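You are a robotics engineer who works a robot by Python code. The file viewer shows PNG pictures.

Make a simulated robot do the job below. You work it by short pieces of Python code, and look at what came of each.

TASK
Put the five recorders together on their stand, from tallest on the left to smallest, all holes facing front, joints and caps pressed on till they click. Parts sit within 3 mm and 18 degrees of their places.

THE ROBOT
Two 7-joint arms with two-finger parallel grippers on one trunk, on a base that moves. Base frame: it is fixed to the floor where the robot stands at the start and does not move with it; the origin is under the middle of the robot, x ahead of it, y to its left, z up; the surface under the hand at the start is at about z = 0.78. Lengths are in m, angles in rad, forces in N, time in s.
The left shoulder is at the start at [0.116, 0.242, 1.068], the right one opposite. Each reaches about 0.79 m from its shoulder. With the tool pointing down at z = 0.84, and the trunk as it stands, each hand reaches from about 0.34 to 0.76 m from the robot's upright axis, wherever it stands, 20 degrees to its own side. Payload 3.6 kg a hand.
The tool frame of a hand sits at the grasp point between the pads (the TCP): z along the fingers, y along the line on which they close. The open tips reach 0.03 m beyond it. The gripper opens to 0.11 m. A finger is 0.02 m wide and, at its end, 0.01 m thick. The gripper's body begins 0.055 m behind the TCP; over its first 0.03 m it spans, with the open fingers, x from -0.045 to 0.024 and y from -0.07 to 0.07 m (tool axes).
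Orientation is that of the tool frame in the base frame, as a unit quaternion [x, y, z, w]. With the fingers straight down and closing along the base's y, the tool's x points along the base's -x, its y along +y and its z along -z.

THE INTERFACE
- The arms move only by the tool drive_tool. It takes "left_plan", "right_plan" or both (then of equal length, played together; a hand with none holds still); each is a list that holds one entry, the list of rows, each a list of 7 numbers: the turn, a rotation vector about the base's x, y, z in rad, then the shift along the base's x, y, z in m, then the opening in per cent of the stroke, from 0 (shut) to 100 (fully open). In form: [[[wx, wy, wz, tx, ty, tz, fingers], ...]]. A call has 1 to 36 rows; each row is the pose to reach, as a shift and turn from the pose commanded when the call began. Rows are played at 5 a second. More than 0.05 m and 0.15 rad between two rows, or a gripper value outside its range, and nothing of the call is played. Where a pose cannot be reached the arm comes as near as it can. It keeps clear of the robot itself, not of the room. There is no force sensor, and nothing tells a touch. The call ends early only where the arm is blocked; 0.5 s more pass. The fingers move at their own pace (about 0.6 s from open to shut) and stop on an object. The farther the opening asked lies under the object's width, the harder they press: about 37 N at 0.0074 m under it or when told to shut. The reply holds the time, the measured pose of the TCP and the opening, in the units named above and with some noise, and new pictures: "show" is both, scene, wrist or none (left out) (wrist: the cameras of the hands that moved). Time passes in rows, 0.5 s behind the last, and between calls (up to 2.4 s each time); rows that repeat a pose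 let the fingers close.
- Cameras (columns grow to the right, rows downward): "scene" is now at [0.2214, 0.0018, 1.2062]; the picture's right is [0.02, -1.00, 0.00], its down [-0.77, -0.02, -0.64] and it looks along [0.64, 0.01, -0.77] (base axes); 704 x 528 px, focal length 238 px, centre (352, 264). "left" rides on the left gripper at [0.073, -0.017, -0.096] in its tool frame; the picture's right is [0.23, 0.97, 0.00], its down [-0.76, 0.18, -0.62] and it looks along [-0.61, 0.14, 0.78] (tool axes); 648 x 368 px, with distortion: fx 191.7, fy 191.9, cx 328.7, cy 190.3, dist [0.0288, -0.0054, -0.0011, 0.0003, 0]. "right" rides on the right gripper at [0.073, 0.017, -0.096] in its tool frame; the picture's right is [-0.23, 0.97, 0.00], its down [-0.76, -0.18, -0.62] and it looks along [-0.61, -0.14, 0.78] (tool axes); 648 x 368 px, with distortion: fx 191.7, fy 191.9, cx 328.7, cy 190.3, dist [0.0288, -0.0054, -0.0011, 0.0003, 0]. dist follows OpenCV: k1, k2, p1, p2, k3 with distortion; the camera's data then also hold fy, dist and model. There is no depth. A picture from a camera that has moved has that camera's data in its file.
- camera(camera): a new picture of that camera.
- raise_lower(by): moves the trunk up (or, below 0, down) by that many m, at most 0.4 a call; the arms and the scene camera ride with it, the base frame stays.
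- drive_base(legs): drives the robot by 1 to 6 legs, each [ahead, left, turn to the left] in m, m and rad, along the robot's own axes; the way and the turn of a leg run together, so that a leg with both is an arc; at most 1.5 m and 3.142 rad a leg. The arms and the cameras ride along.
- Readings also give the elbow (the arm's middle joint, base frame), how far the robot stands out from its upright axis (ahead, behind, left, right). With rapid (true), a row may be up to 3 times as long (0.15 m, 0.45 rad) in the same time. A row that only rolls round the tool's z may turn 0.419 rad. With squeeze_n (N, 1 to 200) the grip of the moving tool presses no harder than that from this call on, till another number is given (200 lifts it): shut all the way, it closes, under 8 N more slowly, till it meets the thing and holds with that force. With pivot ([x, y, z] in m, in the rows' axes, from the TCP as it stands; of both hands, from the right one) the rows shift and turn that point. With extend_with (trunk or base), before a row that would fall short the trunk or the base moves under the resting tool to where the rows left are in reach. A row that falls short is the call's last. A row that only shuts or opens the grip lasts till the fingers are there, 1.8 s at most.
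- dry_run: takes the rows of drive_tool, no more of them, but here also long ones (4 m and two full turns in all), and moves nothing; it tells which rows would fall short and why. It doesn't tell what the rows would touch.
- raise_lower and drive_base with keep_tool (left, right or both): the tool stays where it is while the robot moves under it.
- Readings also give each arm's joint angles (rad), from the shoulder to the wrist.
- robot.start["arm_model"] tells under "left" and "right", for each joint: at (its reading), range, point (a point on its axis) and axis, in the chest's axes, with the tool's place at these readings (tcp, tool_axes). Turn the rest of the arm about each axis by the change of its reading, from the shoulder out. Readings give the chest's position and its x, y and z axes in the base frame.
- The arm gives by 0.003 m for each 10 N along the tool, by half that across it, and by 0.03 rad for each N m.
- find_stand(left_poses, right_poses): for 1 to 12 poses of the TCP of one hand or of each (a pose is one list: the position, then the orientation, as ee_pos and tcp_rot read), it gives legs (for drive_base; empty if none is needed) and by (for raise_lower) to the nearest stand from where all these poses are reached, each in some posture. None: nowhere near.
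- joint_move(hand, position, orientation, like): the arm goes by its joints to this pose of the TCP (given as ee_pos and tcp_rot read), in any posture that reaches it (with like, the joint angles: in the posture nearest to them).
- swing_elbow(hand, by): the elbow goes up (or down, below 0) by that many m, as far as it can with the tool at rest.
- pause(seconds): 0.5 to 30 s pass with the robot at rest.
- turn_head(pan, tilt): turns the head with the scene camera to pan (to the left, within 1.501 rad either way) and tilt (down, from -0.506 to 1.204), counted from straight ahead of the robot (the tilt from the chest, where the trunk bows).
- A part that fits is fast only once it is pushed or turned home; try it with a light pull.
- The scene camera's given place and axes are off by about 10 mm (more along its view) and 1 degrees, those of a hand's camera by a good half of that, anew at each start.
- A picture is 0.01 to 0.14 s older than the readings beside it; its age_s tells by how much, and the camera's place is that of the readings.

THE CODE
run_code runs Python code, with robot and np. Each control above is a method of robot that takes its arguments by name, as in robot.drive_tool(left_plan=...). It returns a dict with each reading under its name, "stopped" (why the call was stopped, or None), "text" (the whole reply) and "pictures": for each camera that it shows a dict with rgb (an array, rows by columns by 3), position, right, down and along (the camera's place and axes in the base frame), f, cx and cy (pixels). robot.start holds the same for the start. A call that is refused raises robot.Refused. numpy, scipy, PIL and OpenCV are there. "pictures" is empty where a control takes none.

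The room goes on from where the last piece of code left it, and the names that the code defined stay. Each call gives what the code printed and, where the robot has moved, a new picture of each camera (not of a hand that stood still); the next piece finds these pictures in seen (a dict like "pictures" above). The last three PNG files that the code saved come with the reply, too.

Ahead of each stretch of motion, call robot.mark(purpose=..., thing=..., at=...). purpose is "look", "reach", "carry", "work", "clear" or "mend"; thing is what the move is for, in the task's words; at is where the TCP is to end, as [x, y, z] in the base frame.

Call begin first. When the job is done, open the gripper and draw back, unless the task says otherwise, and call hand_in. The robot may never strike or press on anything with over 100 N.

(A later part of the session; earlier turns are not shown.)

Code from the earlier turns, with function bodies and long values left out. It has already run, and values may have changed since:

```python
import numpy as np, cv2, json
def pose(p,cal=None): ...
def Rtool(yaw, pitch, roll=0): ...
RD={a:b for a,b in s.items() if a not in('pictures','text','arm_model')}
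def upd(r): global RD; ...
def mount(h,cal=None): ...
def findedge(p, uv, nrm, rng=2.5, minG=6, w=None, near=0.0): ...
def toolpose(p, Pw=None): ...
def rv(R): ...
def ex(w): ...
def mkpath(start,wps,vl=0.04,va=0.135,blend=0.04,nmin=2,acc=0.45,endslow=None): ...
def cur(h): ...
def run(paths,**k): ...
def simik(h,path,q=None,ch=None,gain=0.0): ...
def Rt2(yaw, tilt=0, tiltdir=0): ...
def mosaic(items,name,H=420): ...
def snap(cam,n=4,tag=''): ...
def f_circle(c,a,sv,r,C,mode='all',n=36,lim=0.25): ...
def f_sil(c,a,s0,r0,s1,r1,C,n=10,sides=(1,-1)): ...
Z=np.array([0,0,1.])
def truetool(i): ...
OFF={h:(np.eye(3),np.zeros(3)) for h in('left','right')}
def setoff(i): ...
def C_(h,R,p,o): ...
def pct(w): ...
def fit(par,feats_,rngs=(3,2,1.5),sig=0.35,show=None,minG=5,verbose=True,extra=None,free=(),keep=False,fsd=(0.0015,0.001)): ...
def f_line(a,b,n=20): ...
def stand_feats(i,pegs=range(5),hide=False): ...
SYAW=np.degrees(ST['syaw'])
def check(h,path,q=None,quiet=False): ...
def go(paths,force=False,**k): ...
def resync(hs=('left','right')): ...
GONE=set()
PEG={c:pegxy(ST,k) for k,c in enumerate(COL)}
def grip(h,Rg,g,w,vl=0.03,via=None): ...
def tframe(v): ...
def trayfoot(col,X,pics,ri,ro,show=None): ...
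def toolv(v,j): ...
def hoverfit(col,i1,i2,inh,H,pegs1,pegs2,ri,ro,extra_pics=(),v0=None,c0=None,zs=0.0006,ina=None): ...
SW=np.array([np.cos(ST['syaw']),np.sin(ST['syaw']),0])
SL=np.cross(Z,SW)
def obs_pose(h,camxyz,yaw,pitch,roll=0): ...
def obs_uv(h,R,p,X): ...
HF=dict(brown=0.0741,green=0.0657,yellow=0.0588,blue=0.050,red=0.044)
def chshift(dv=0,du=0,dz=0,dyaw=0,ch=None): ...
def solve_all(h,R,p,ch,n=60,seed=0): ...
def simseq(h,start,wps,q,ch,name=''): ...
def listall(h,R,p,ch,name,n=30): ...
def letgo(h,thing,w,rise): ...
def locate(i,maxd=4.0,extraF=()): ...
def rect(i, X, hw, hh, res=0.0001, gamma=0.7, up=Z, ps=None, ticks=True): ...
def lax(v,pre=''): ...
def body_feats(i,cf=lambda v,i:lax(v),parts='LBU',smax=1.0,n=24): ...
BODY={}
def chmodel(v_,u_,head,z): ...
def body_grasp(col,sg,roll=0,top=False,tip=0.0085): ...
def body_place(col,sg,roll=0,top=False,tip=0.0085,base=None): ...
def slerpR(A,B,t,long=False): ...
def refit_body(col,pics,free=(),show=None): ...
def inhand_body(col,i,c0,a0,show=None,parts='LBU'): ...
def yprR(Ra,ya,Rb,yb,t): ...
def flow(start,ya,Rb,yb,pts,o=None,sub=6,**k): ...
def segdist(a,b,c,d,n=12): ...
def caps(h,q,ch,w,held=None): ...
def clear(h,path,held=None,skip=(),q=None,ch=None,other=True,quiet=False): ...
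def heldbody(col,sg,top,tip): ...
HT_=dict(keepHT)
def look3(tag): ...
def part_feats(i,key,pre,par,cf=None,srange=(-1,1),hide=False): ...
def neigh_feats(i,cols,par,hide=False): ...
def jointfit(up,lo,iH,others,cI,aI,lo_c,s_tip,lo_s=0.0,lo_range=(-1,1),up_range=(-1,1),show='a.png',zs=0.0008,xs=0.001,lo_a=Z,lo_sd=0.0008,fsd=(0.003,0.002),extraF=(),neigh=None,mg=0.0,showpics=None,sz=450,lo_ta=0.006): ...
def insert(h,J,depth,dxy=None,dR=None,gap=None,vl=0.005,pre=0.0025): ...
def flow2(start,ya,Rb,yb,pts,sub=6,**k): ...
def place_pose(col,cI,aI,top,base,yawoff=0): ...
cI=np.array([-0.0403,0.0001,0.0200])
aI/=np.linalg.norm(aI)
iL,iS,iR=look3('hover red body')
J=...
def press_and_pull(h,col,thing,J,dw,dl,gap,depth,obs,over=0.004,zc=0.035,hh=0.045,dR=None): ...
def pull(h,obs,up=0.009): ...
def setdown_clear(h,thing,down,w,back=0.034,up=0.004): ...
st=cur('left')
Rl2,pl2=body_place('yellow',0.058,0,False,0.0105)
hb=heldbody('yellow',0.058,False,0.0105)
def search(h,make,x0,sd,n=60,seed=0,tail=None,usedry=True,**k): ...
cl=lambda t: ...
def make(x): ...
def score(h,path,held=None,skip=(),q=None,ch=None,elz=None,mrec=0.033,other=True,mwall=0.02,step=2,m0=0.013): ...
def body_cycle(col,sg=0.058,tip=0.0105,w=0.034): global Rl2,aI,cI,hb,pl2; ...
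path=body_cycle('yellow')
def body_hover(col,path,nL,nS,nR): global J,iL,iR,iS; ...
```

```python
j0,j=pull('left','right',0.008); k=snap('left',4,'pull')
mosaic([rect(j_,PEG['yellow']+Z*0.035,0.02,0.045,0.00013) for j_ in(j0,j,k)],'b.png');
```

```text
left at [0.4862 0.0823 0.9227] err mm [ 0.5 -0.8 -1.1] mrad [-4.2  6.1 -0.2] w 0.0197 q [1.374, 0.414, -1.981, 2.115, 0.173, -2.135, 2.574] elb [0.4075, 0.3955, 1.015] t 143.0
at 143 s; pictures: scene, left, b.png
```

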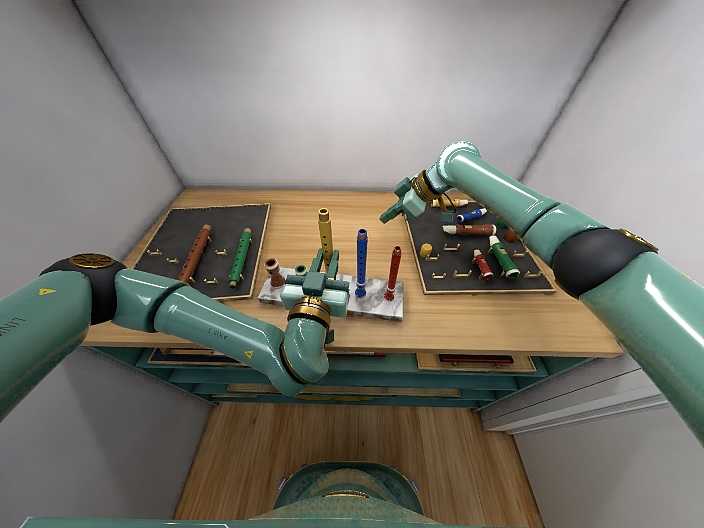

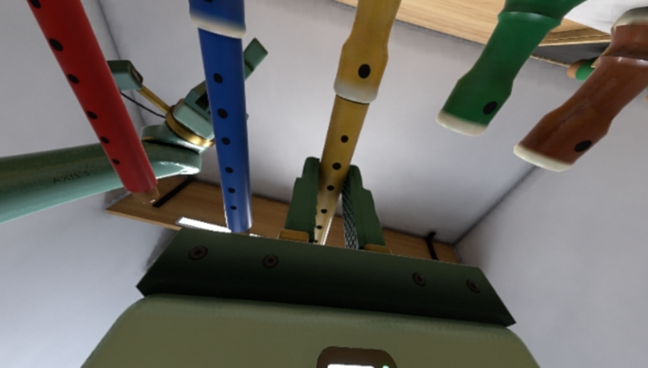

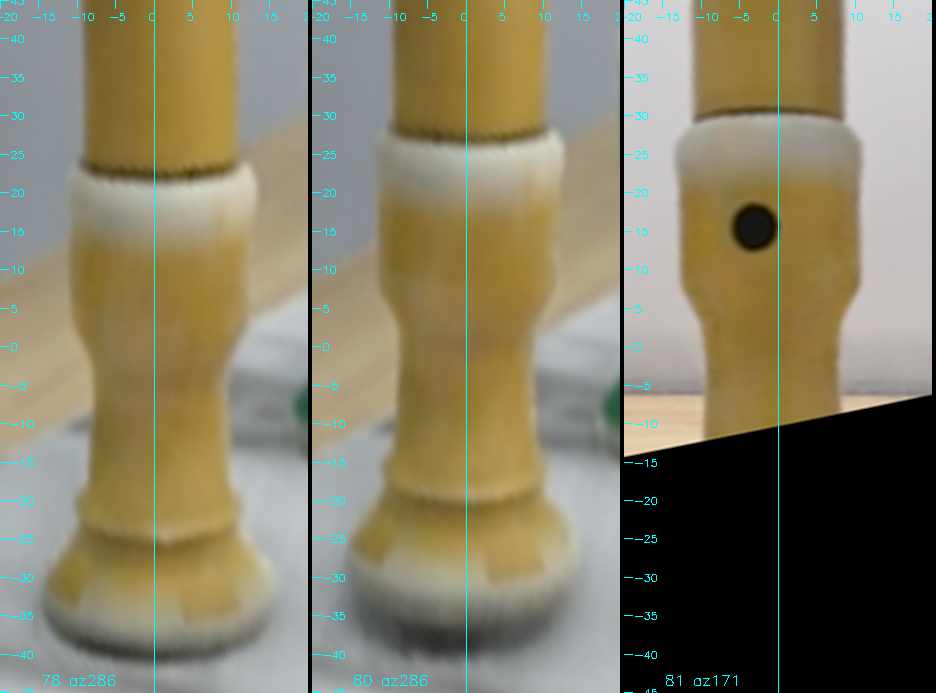

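```python
def to_body(col,w=0.036,sg=0.058,tip=0.0105,pics=()):
    global st
    Rp,pk=body_grasp(col,sg,0,False,tip); st=cur('left'); b0=st[1]; OFF['left']=(np.eye(3),np.array([0,0,-0.001]))
    def make(x):
        return flow2(st,(SYAW,90,0),Rp,(-4,0,0),[(b0-SW*0.006+SL*0.02+Z*0.01,0.03),(b0+SW*x[0]+SL*x[1]+Z*x[2],cl(x[3]),pct(w)),(pk+SW*x[4]+SL*x[5]+Z*x[6],cl(x[7])),(pk+Z*0.05,1)],blend=0.03,endslow=0.3,sub=4)
    path,q=search('left',make,[0,0.10,0.06,0.4,-0.03,-0.04,0.11,0.9],[0.02,0.03,0.03,0.15,0.03,0.03,0.03,0.1],n=50,tail=[(Rp,pk,pct(w))],elz=1.10)
    robot.mark(purpose='reach',thing='%s middle joint'%col,at=[float(a) for a in pk])
    go({'left':path})
    i1=snap('left',4,'pre %s body'%col); print(i1); locate(i1)
    BODY[col]=refit_body(col,[i1]+list(pics),free=(i1,),show=('a.png',500,[i1])); setoff(i1)
setdown_clear('left','yellow middle joint',0.0057,0.036,0.034,0.005)
HT_['yellow']=HF['yellow']+BODY['yellow']['L']+BODY['yellow']['t1']
to_body('green',0.038,pics=[65,66,6,27,34])
```

```text
left n 6 wall {'elbow': 0.224, 'wrist': 0.504, 'j6': 0.438, 'cam': 0.535} zmin 0.809 ikerr 0.0000 lim 0.31 qend [ 1.3   0.43 -1.98  2.21  0.16 -2.25  2.57] elb [0.398 0.403 0.997]
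left at [0.4528 0.094  0.9221] err mm [-0.5  0.5 -1.4] mrad [ 5.4  3.5 -3.1] w 0.0367 q [1.295, 0.436, -1.976, 2.208, 0.152, -2.246, 2.56] elb [0.3988, 0.406, 0.9998] t 144.8
cost 33.0 {'viol': 0.005, 'tab': 0.088, 'wall': 0.071, 'arm': 0.196, 'lim': 0.16, 'dq': 0.18, 'n': 18, 'elb': array([0.4 , 0.48, 1.1 ]), 'prof': [10, 18, 35, 31, 35, 77, 76, 74, 49, 49]} [ 1.61  0.72 -1.73  1.31  1.98 -1.54  1.17] x [0.05, 0.09, 0.03, 0.39, -0.1, 0.01, 0.09, 0.95] 7s
left n 17 wall {'elbow': 0.068, 'wrist': 0.269, 'j6': 0.294, 'cam': 0.297} zmin 0.82 ikerr 0.0002 lim 0.16 qend [ 1.71  0.75 -1.73  1.37  2.07 -1.65  1.23] elb [0.402 0.489 1.122]
left at [0.619  0.3058 0.8741] err mm [-0.9 -0.7 -1.7] mrad [ 1.1 10.  -1.4] w 0.0374 q [1.702, 0.747, -1.723, 1.363, 2.066, -1.653, 1.232] elb [0.402, 0.4888, 1.1238] t 148.5
82
loc 82 10 res 0.1 pert [np.float64(1.0), np.float64(-0.9), np.float64(0.4), np.float64(0.9), np.float64(-0.2), np.float64(0.2)]
x=0.5617(0.1) y=0.3099(0.1) z=0.8058(0.1) yaw=-0.0649(0.6) pit=-0.0006(1.3) L=0.1709(0.2) r0=0.0114(0.0) r1=0.0126(0.1) t0=0.0128(0.1) t1=0.0190(0.2) q0=0.0074(0.0) q1=0.0097(0.1)
 res {82: (77, 0.12), 65: (57, 0.16), 66: (48, 0.22), 6: (48, 0.18), 27: (55, 0.27), 34: (41, 0.12)}
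 pert {82: [np.float64(-0.2), np.float64(0.1), np.float64(-0.1), np.float64(-0.2), np.float64(-0.6), np.float64(-0.3)]}
off left [-0.  -1.4 -1.7] [ 1.8  9.2 -1.1]
at 149 s; pictures: scene, left, a.png
```

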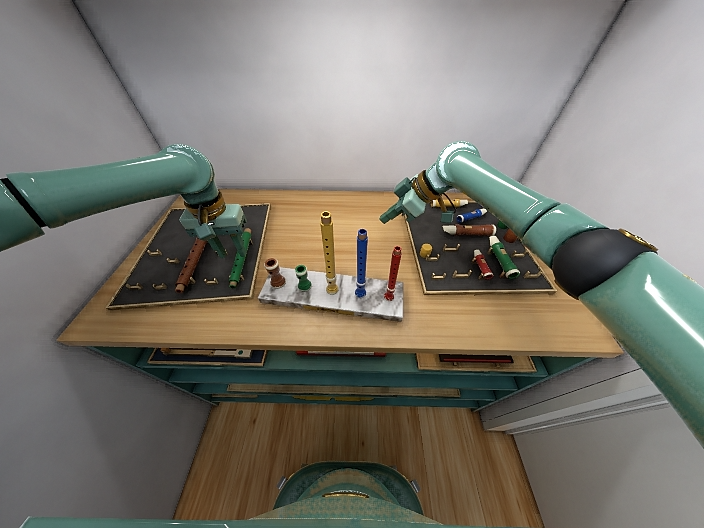

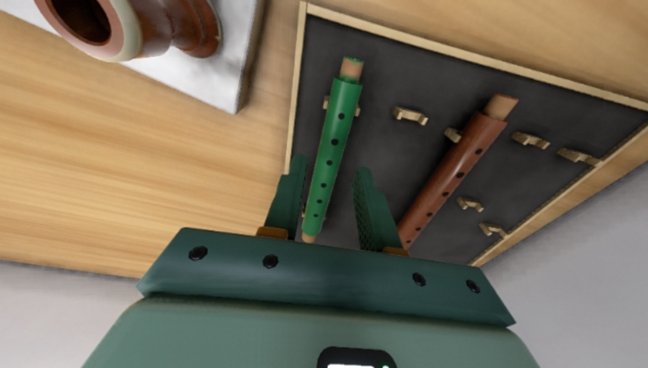

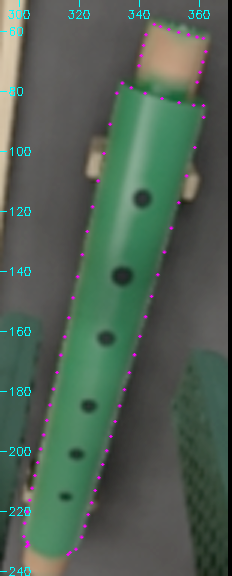

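```python
OFF['left']=(ex(0.5*rv(OFF['left'][0])),OFF['left'][1])
path=body_cycle('green',w=0.036); clear('left',path,hb,('green',))
c_,q_,info=score('left',path,hb,('green',),m0=0.025); assert info['viol']<0.004, info
body_hover('green',path,['brown','yellow'],['red'],['brown','yellow'])
```

```text
left n 7 wall {'elbow': 0.139, 'wrist': 0.288, 'j6': 0.328, 'cam': 0.317} zmin 0.897 ikerr 0.0001 lim 0.81 qend [ 1.61  0.73 -1.72  1.32  1.97 -1.54  1.17] elb [0.403 0.483 1.096]
left at [0.62   0.3072 0.8248] err mm [ 0.4 -0.3 -2.2] mrad [-5.3  0.7 -3.4] w 0.0217 q [1.599, 0.728, -1.712, 1.318, 1.963, -1.538, 1.169] elb [0.4024, 0.4823, 1.0936] t 150.6
x=0.0583(0.1) y=0.0003(0.1) z=0.0197(0.5) ay=0.0009(3.1) az=0.0006(11.8)
 res {83: (41, 0.13)}
cost 28.0 {'viol': 0.002, 'tab': 0.023, 'wall': 0.12, 'arm': 0.209, 'lim': 0.17, 'dq': 0.2, 'n': 19, 'elb': array([0.38, 0.47, 1.01]), 'prof': [67, 48, 49, 61, 38, 35, 45, 33, 27, 27]} [ 1.31  0.66 -1.93  2.18 -0.09 -1.89  2.45] x [0.1, -0.01, 0.11, 0.34, 0.01, 0.04, 0.06, 0.98] 8s
left n 18 {'rec': (0.027, 'f-1', 'yellow', 16), 'arm': (0.209, 't-1', 'body', 17), 'table': (0.051, 'cam', 17), 'wall': (0.12, 'upper', 13)} err 0.0001 lim j4 0.17 dq 0.20 [ 1.35  0.68 -1.89  2.25 -0.02 -1.9   2.4 ] [0.39 0.48 1.03]
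left n 18 wall {'elbow': 0.117, 'wrist': 0.288, 'j6': 0.328, 'cam': 0.317} zmin 0.838 ikerr 0.0001 lim 0.17 qend [ 1.35  0.68 -1.89  2.25 -0.02 -1.9   2.4 ] elb [0.387 0.476 1.027]
left at [0.5057 0.1453 0.946 ] err mm [-1.7 -0.2 -1.6] mrad [0.6 3.9 1.7] w 0.0217 q [1.342, 0.679, -1.888, 2.251, -0.017, -1.906, 2.398] elb [0.3845, 0.4737, 1.0259] t 154.7
[84, 85, 86]
tip-socket w,l,z mm [-2.12 -1.33  6.68] tilt up mrad [11.   4.9] tilt lo [-0.1 -1.1] sd [0.3 0.3 0.3 6.2 2.1]
 lower-peg [-0.53  0.83 66.01] inhand [0.0586 0.0001 0.0185] [-1.      0.0027  0.0062] tool-cmd [-1.7 -0.  -1.6]
 pert {84: [-1.5, 1.7, 0.0, -0.1, 0.0, 0.1], 86: [-4.0, 1.6, -0.6, -1.4, 1.2, -1.3], 85: [-0.9, -0.2, 0.8, -0.7, 0.6, 0.7]} dr {'ur0': -0.32, 'ur1': -0.07, 'ur2': 0.01, 'lr0': -0.07, 'lr1': -0.16, 'lr2': -0.09}
at 155 s; pictures: scene, left, a.png, b.png
```

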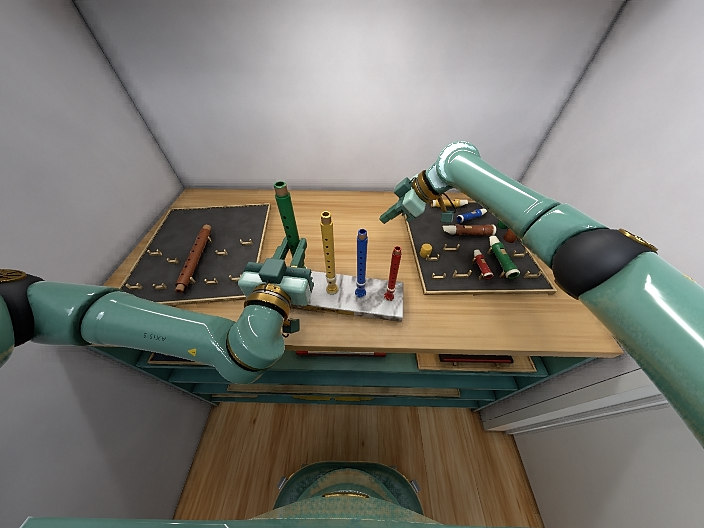

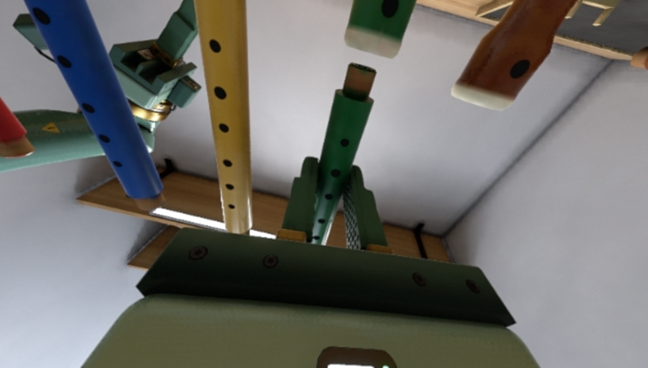

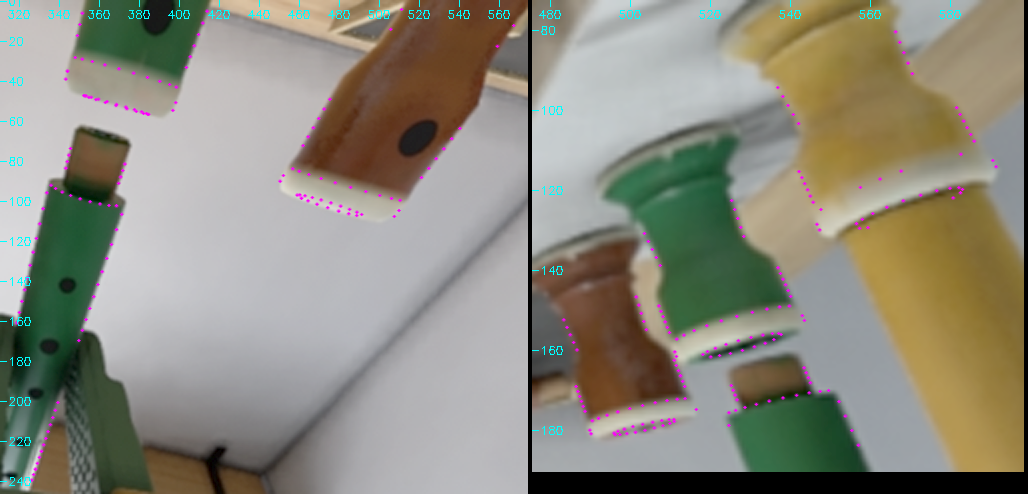

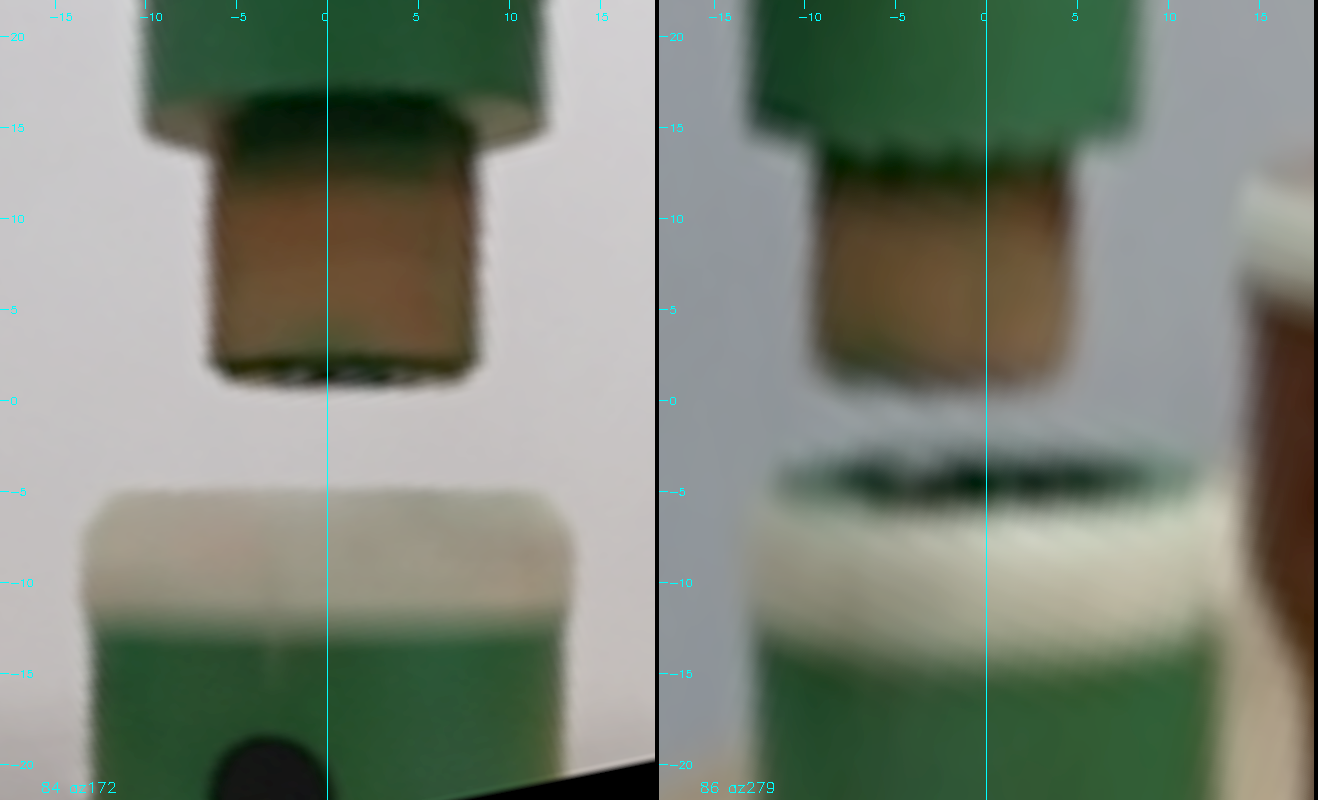

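```python
import inspect
press_and_pull('left','green','green middle joint',J,-0.0021,-0.0013,0.0068,0.0132,'right',hh=0.03)
```

```text
off left [-1.7 -0.  -1.6] [-0.9  5.6  1.7]
left n 9 wall {'elbow': 0.155, 'wrist': 0.442, 'j6': 0.382, 'cam': 0.473} zmin 0.812 ikerr 0.0000 lim 0.27 qend [ 1.32  0.67 -1.93  2.18 -0.09 -1.88  2.44] elb [0.384 0.472 1.017]
left at [0.5082 0.1477 0.9266] err mm [-0.7  1.7  3.2] mrad [-7.4 -6.   1.2] w 0.0217 q [1.302, 0.67, -1.913, 2.185, -0.105, -1.88, 2.433] elb [0.3799, 0.4747, 1.0151] t 156.6
at 157 s; pictures: scene, left, b.png
```

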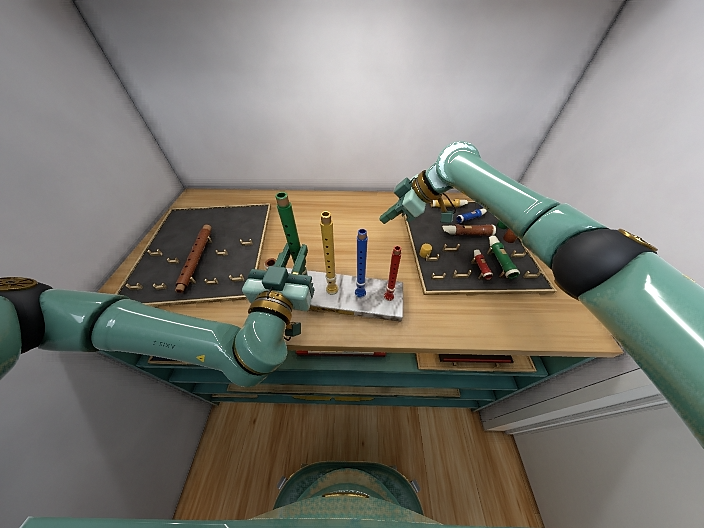

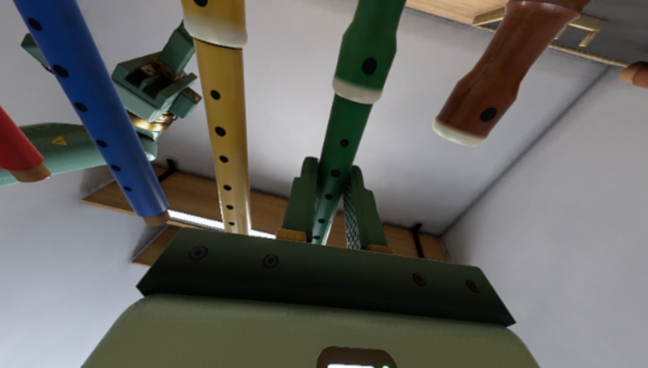

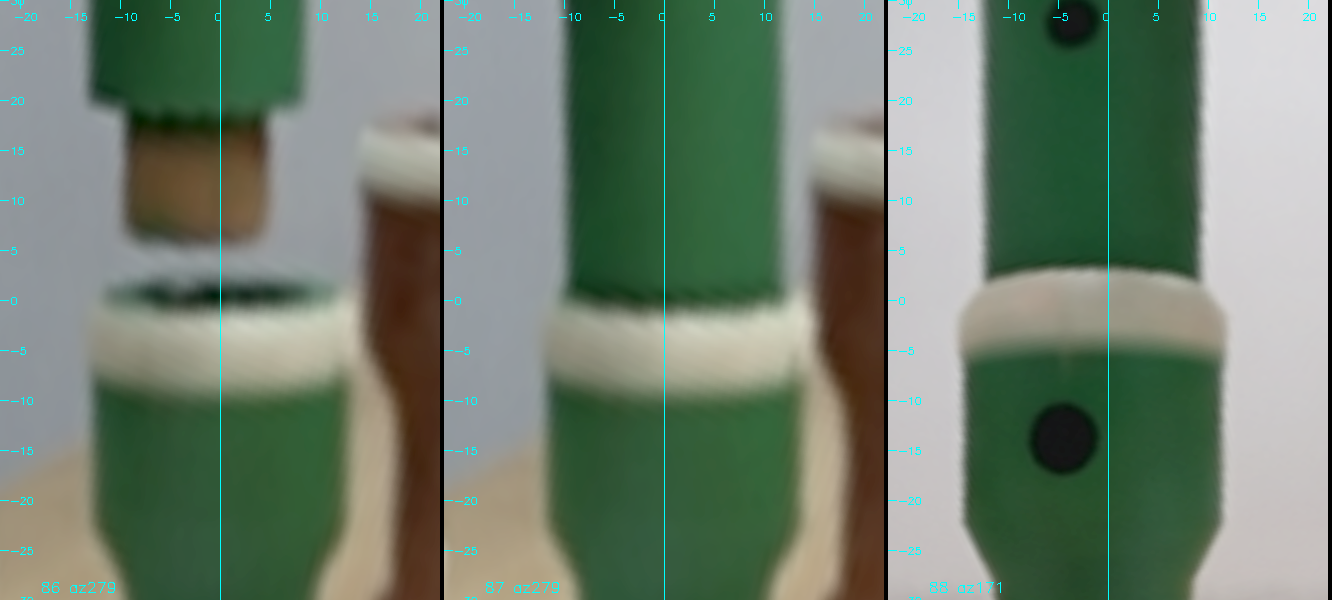

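```python
j0,j=pull('left','right',0.008)
mosaic([rect(j_,PEG['green']+Z*0.035,0.02,0.045,0.00013) for j_ in (86,j0,j)],'b.png')
```

```text
left at [0.5084 0.1472 0.9304] err mm [-0.5  1.2 -1. ] mrad [-3.   5.   3.1] w 0.0217 q [1.307, 0.674, -1.899, 2.201, -0.082, -1.876, 2.412] elb [0.3815, 0.4772, 1.0166] t 157.4
at 157 s; pictures: scene, left, b.png
```

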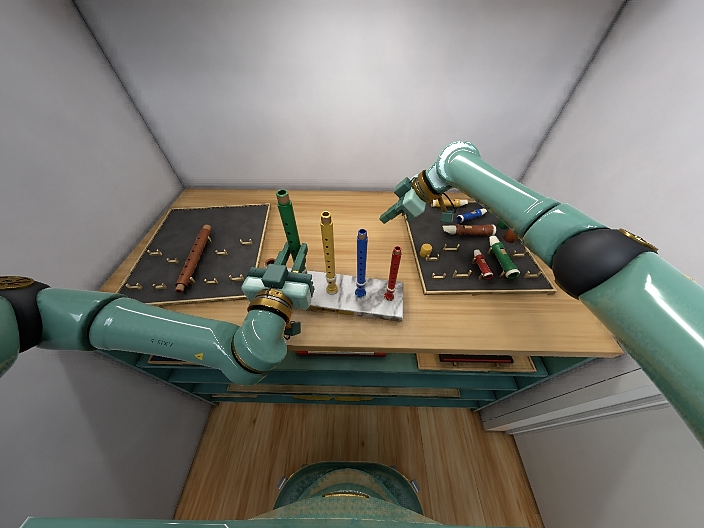

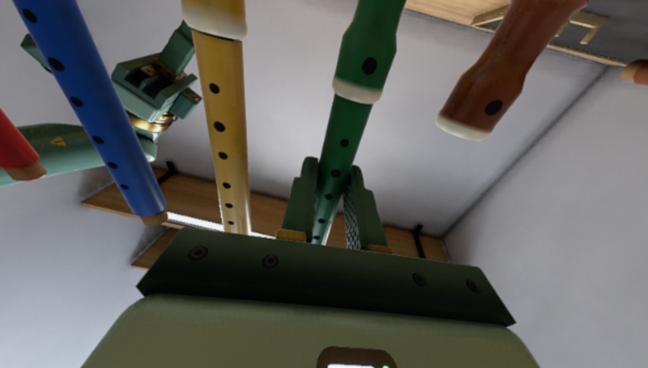

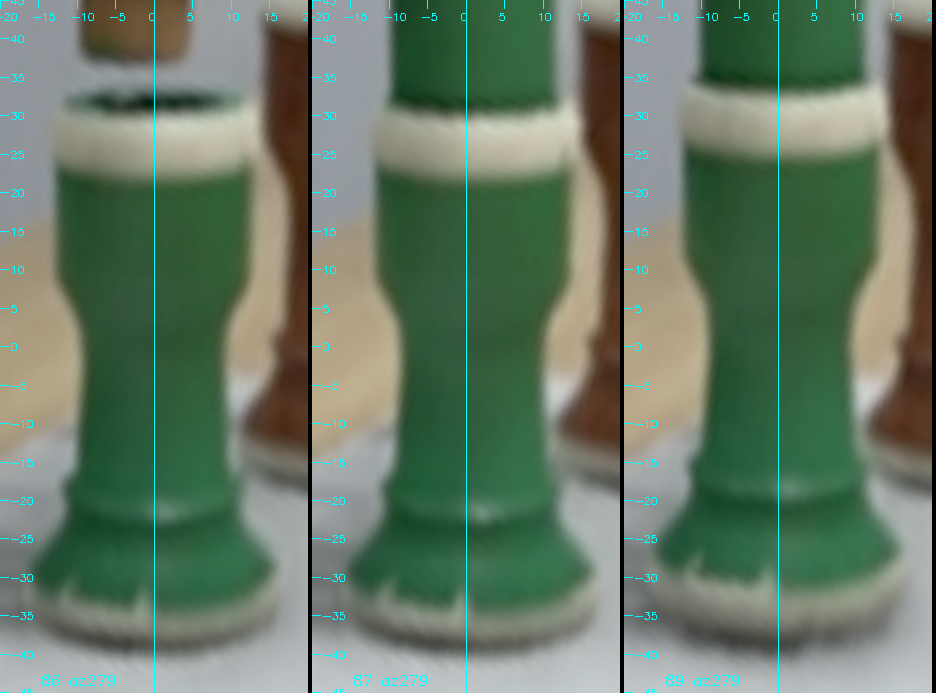

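```python
setdown_clear('left','green middle joint',0.005,0.038,0.034,0.005)
HT_['green']=HF['green']+BODY['green']['L']+BODY['green']['t1']; print(HT_)
to_body('brown',0.04,pics=[65,66,73,82,6,16])
```

```text
left n 6 wall {'elbow': 0.15, 'wrist': 0.438, 'j6': 0.379, 'cam': 0.469} zmin 0.815 ikerr 0.0002 lim 0.22 qend [ 1.25  0.7  -1.92  2.29 -0.11 -1.97  2.41] elb [0.371 0.483 1.006]
left at [0.4756 0.1564 0.9308] err mm [-0.9 -0.  -0.2] mrad [6.9 3.  1.5] w 0.0376 q [1.244, 0.7, -1.911, 2.292, -0.108, -1.97, 2.403] elb [0.3704, 0.4836, 1.0079] t 159.2
{'brown': 0.0741, 'green': np.float64(0.2556011999104182), 'yellow': np.float64(0.22674419368254134), 'blue': np.float64(0.19391044912910962), 'red': np.float64(0.16676829158532053)}
cost 44.1 {'viol': 0.009, 'tab': 0.052, 'wall': 0.058, 'arm': 0.245, 'lim': 0.12, 'dq': 0.21, 'n': 18, 'elb': array([0.37, 0.53, 1.11]), 'prof': [6, 14, 20, 38, 78, 99, 99, 99, 99, 99]} [ 1.66  0.9  -1.83  1.22  2.05 -1.46  0.84] x [0.04, 0.09, -0.01, 0.37, -0.07, -0.04, 0.09, 1.02] 7s
left n 17 wall {'elbow': 0.055, 'wrist': 0.167, 'j6': 0.227, 'cam': 0.197} zmin 0.826 ikerr 0.0001 lim 0.12 qend [ 1.77  0.94 -1.83  1.28  2.12 -1.58  0.91] elb [0.369 0.539 1.134]
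left at [0.6296 0.4285 0.8761] err mm [ 1.8  0.  -0.9] mrad [-3.2  0.9 -2.7] w 0.0396 q [1.754, 0.942, -1.813, 1.279, 2.115, -1.588, 0.909] elb [0.3701, 0.5405, 1.1319] t 162.9
90
loc 90 5 res 0.09 pert [np.float64(-1.0), np.float64(0.1), np.float64(-0.2), np.float64(-0.8), np.float64(-0.7), np.float64(-0.1)]
x=0.5696(0.1) y=0.4323(0.0) z=0.8074(0.1) yaw=-0.0654(0.4) pit=0.0000(0.9) L=0.1939(0.2) r0=0.0123(0.0) r1=0.0137(0.1) t0=0.0147(0.1) t1=0.0217(0.2) q0=0.0082(0.0) q1=0.0108(0.1)
 res {90: (70, 0.14), 65: (48, 0.49), 66: (48, 0.17), 73: (56, 0.15), 82: (53, 0.31), 6: (85, 0.18), 16: (79, 0.21)}
 pert {90: [np.float64(-0.0), np.float64(0.2), np.float64(-0.2), np.float64(-0.2), np.float64(-0.1), np.float64(-0.2)]}
off left [ 0.7 -0.9 -1.3] [-4.3  1.2 -3.1]
at 163 s; pictures: scene, left, a.png
```

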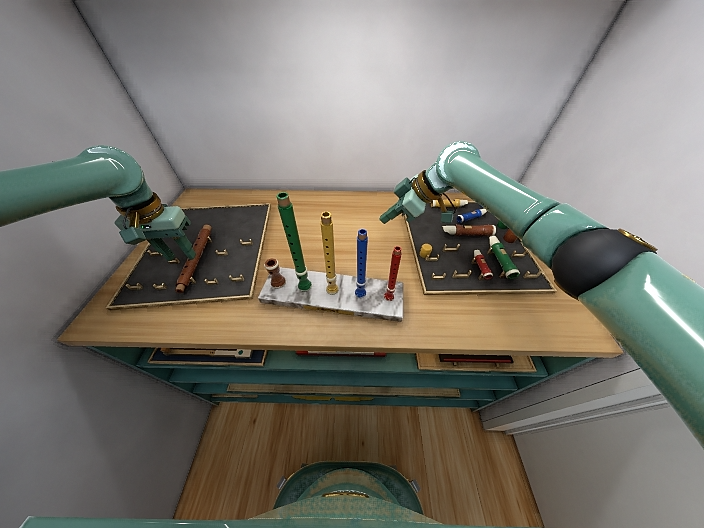

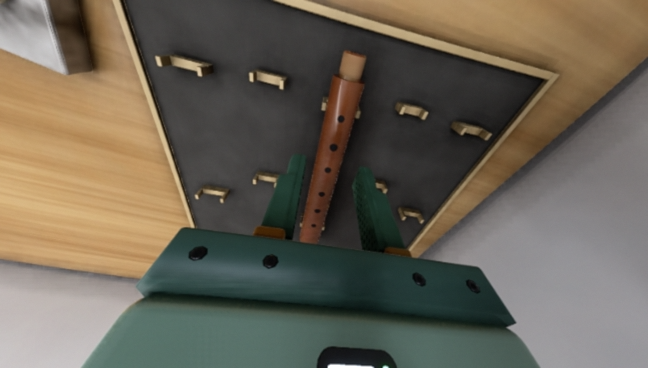

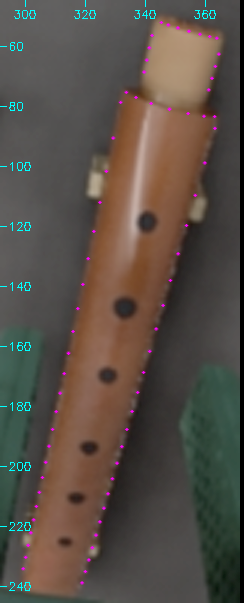

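```python
path=body_cycle('brown',w=0.04)
for f in (search,flow2,score,clear,caps,check,mkpath,go,run,grip,insert,place_pose,body_grasp,heldbody,inhand_body,jointfit,part_feats,neigh_feats,fit,f_circle,f_sil,f_line,findedge,refit_body,body_feats,locate,setoff,truetool,toolpose,mount,pose,snap,look3,rect,obs_pose,simik,solve_all,listall,simseq,chmodel,Rtool,Rt2,cur,C_,resync,upd):
    pass
```

```text
left n 7 wall {'elbow': 0.095, 'wrist': 0.167, 'j6': 0.227, 'cam': 0.197} zmin 0.898 ikerr 0.0001 lim 0.75 qend [ 1.66  0.91 -1.82  1.23  2.04 -1.47  0.86] elb [0.373 0.533 1.111]
left at [0.627  0.4296 0.828 ] err mm [ 0.2  0.2 -0.2] mrad [-0.7  2.5 -2.1] w 0.0241 q [1.649, 0.915, -1.806, 1.232, 2.04, -1.478, 0.864] elb [0.3723, 0.5347, 1.1107] t 164.8
x=0.0573(0.1) y=0.0004(0.1) z=0.0206(0.5) ay=-0.0015(3.1) az=0.0004(11.8)
 res {91: (40, 0.13)}
cost 31.5 {'viol': 0.004, 'tab': 0.03, 'wall': 0.06, 'arm': 0.267, 'lim': 0.19, 'dq': 0.2, 'n': 19, 'elb': array([0.34, 0.54, 1.03]), 'prof': [99, 99, 99, 69, 40, 44, 55, 34, 25, 25]} [ 1.22  0.92 -1.8   2.23 -0.29 -1.58  2.33] x [0.01, -0.05, 0.04, 0.58, 0.02, 0.07, 0.03, 1.06] 7s
at 165 s; pictures: scene, left
```

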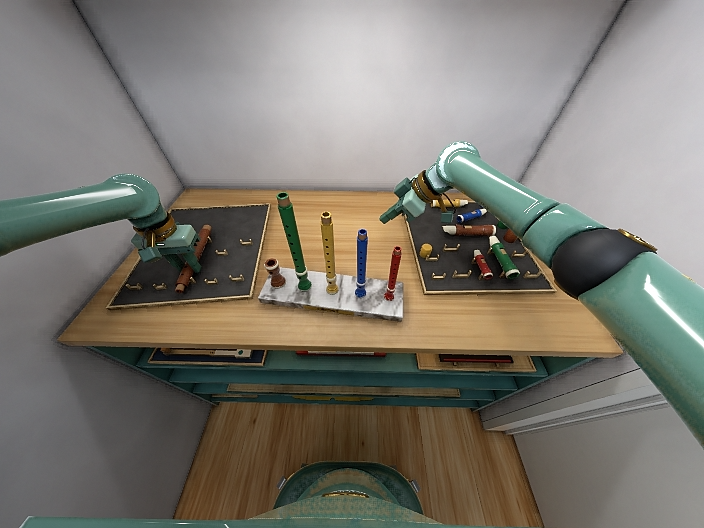

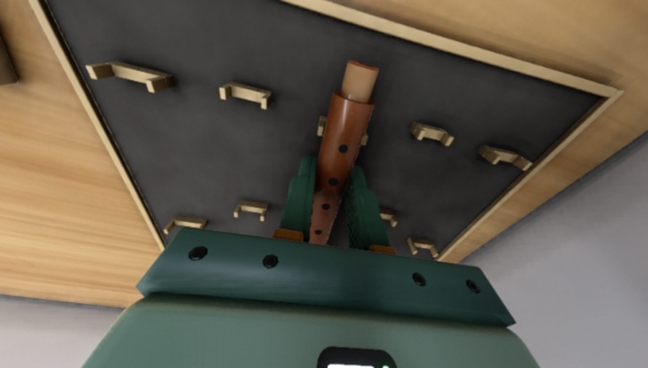

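```python
body_hover('brown',path,['green','yellow'],['red','blue','yellow'],['red','blue','yellow','green'])
```

```text
left n 18 wall {'elbow': 0.057, 'wrist': 0.168, 'j6': 0.228, 'cam': 0.197} zmin 0.847 ikerr 0.0001 lim 0.19 qend [ 1.27  0.95 -1.77  2.3  -0.21 -1.59  2.28] elb [0.341 0.547 1.039]
left at [0.5262 0.2098 0.9576] err mm [-1.6 -0.7  0.6] mrad [0.3 4.7 2.6] w 0.0241 q [1.264, 0.949, -1.761, 2.311, -0.204, -1.595, 2.271] elb [0.3388, 0.5456, 1.0362] t 168.8
[92, 93, 94]
tip-socket w,l,z mm [-1.57 -0.07  8.98] tilt up mrad [7.1 3.9] tilt lo [0.9 1.3] sd [1.1 0.5 0.5 8.1 2.5]
 lower-peg [-0.02 -0.12 74.95] inhand [0.0577 0.0001 0.0198] [-1.      0.002   0.0024] tool-cmd [-1.5  0.1  1.3]
 pert {92: [0.2, 0.3, 0.2, 0.1, 0.8, 0.7], 94: [-4.3, 0.1, 0.7, -1.0, 0.7, -1.0], 93: [0.3, 0.3, 0.3, -0.2, -0.3, 0.2]} dr {'ur0': -0.39, 'ur1': 0.05, 'ur2': -0.02, 'lr0': -0.16, 'lr1': -0.22, 'lr2': -0.21}
at 169 s; pictures: scene, left, a.png, b.png
```

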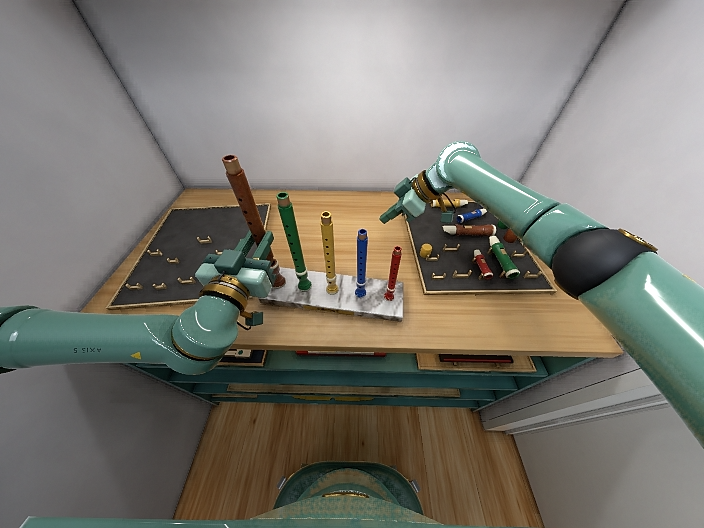

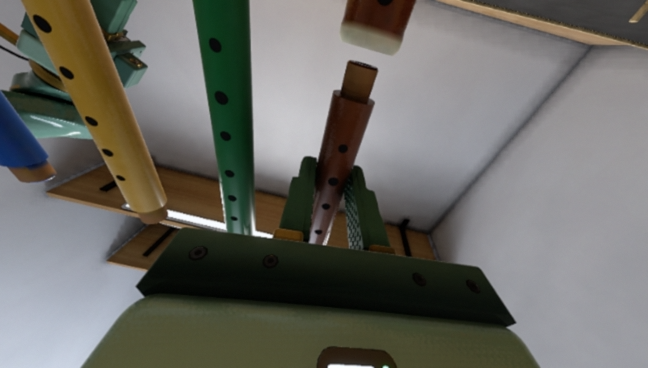

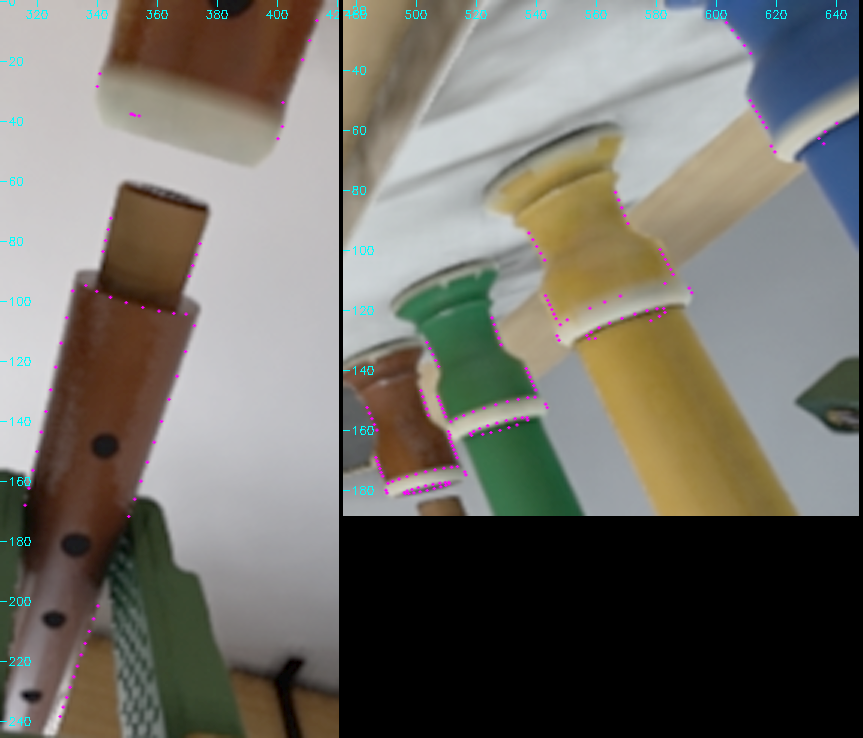

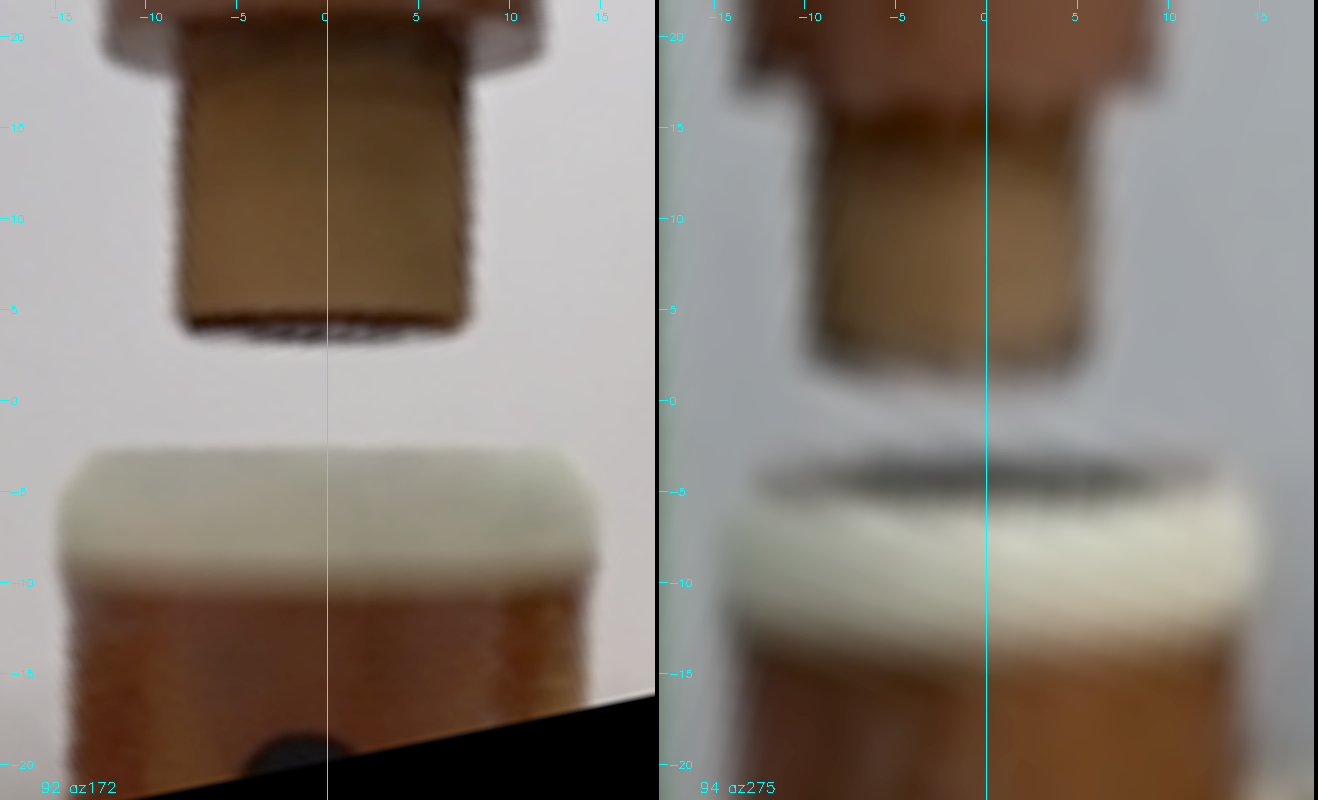

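```python
press_and_pull('left','brown','brown middle joint',J,-0.0021,-0.00013,0.0066,0.0152,'right',hh=0.03)
```

```text
off left [-1.5  0.1  1.3] [0.4 4.9 2.8]
left n 10 wall {'elbow': 0.093, 'wrist': 0.375, 'j6': 0.322, 'cam': 0.407} zmin 0.82 ikerr 0.0000 lim 0.21 qend [ 1.22  0.92 -1.79  2.23 -0.29 -1.58  2.32] elb [0.34  0.541 1.027]
left at [0.5284 0.21   0.9357] err mm [-0.9 -0.   4.6] mrad [-4.2 -4.5  0.1] w 0.0241 q [1.239, 0.925, -1.803, 2.244, -0.279, -1.595, 2.33] elb [0.3403, 0.5408, 1.0289] t 170.9
at 171 s; pictures: scene, left, b.png
```

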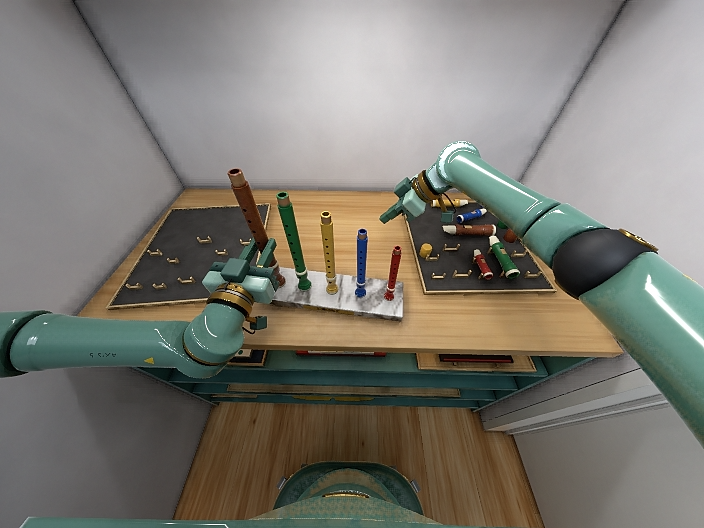

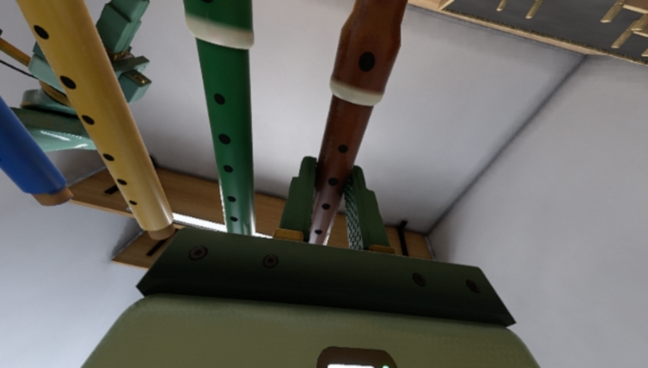

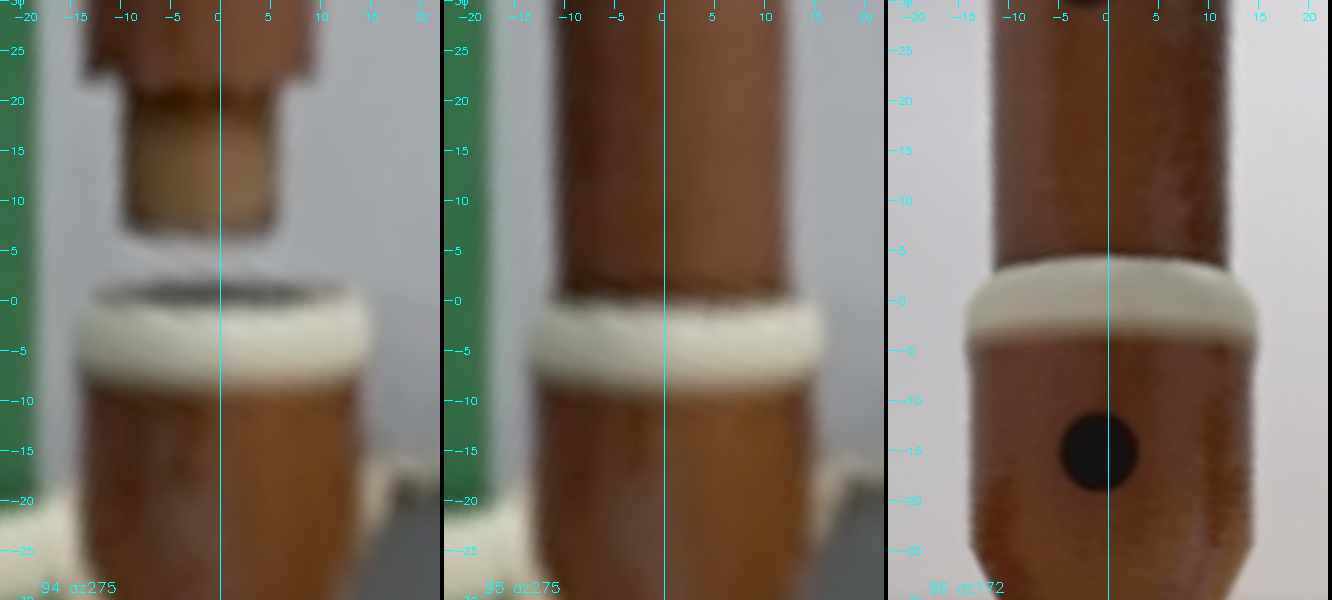

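```python
j0,j=pull('left','right',0.008)
mosaic([rect(j_,PEG['brown']+Z*0.04,0.022,0.05,0.00014) for j_ in (94,j0,j)],'b.png')
```

```text
left at [0.5284 0.2095 0.9381] err mm [-1.  -0.5 -0.9] mrad [ 0.7 10.   0.6] w 0.0241 q [1.244, 0.93, -1.792, 2.258, -0.253, -1.59, 2.311] elb [0.3422, 0.5429, 1.0306] t 171.8
at 172 s; pictures: scene, left, b.png
```

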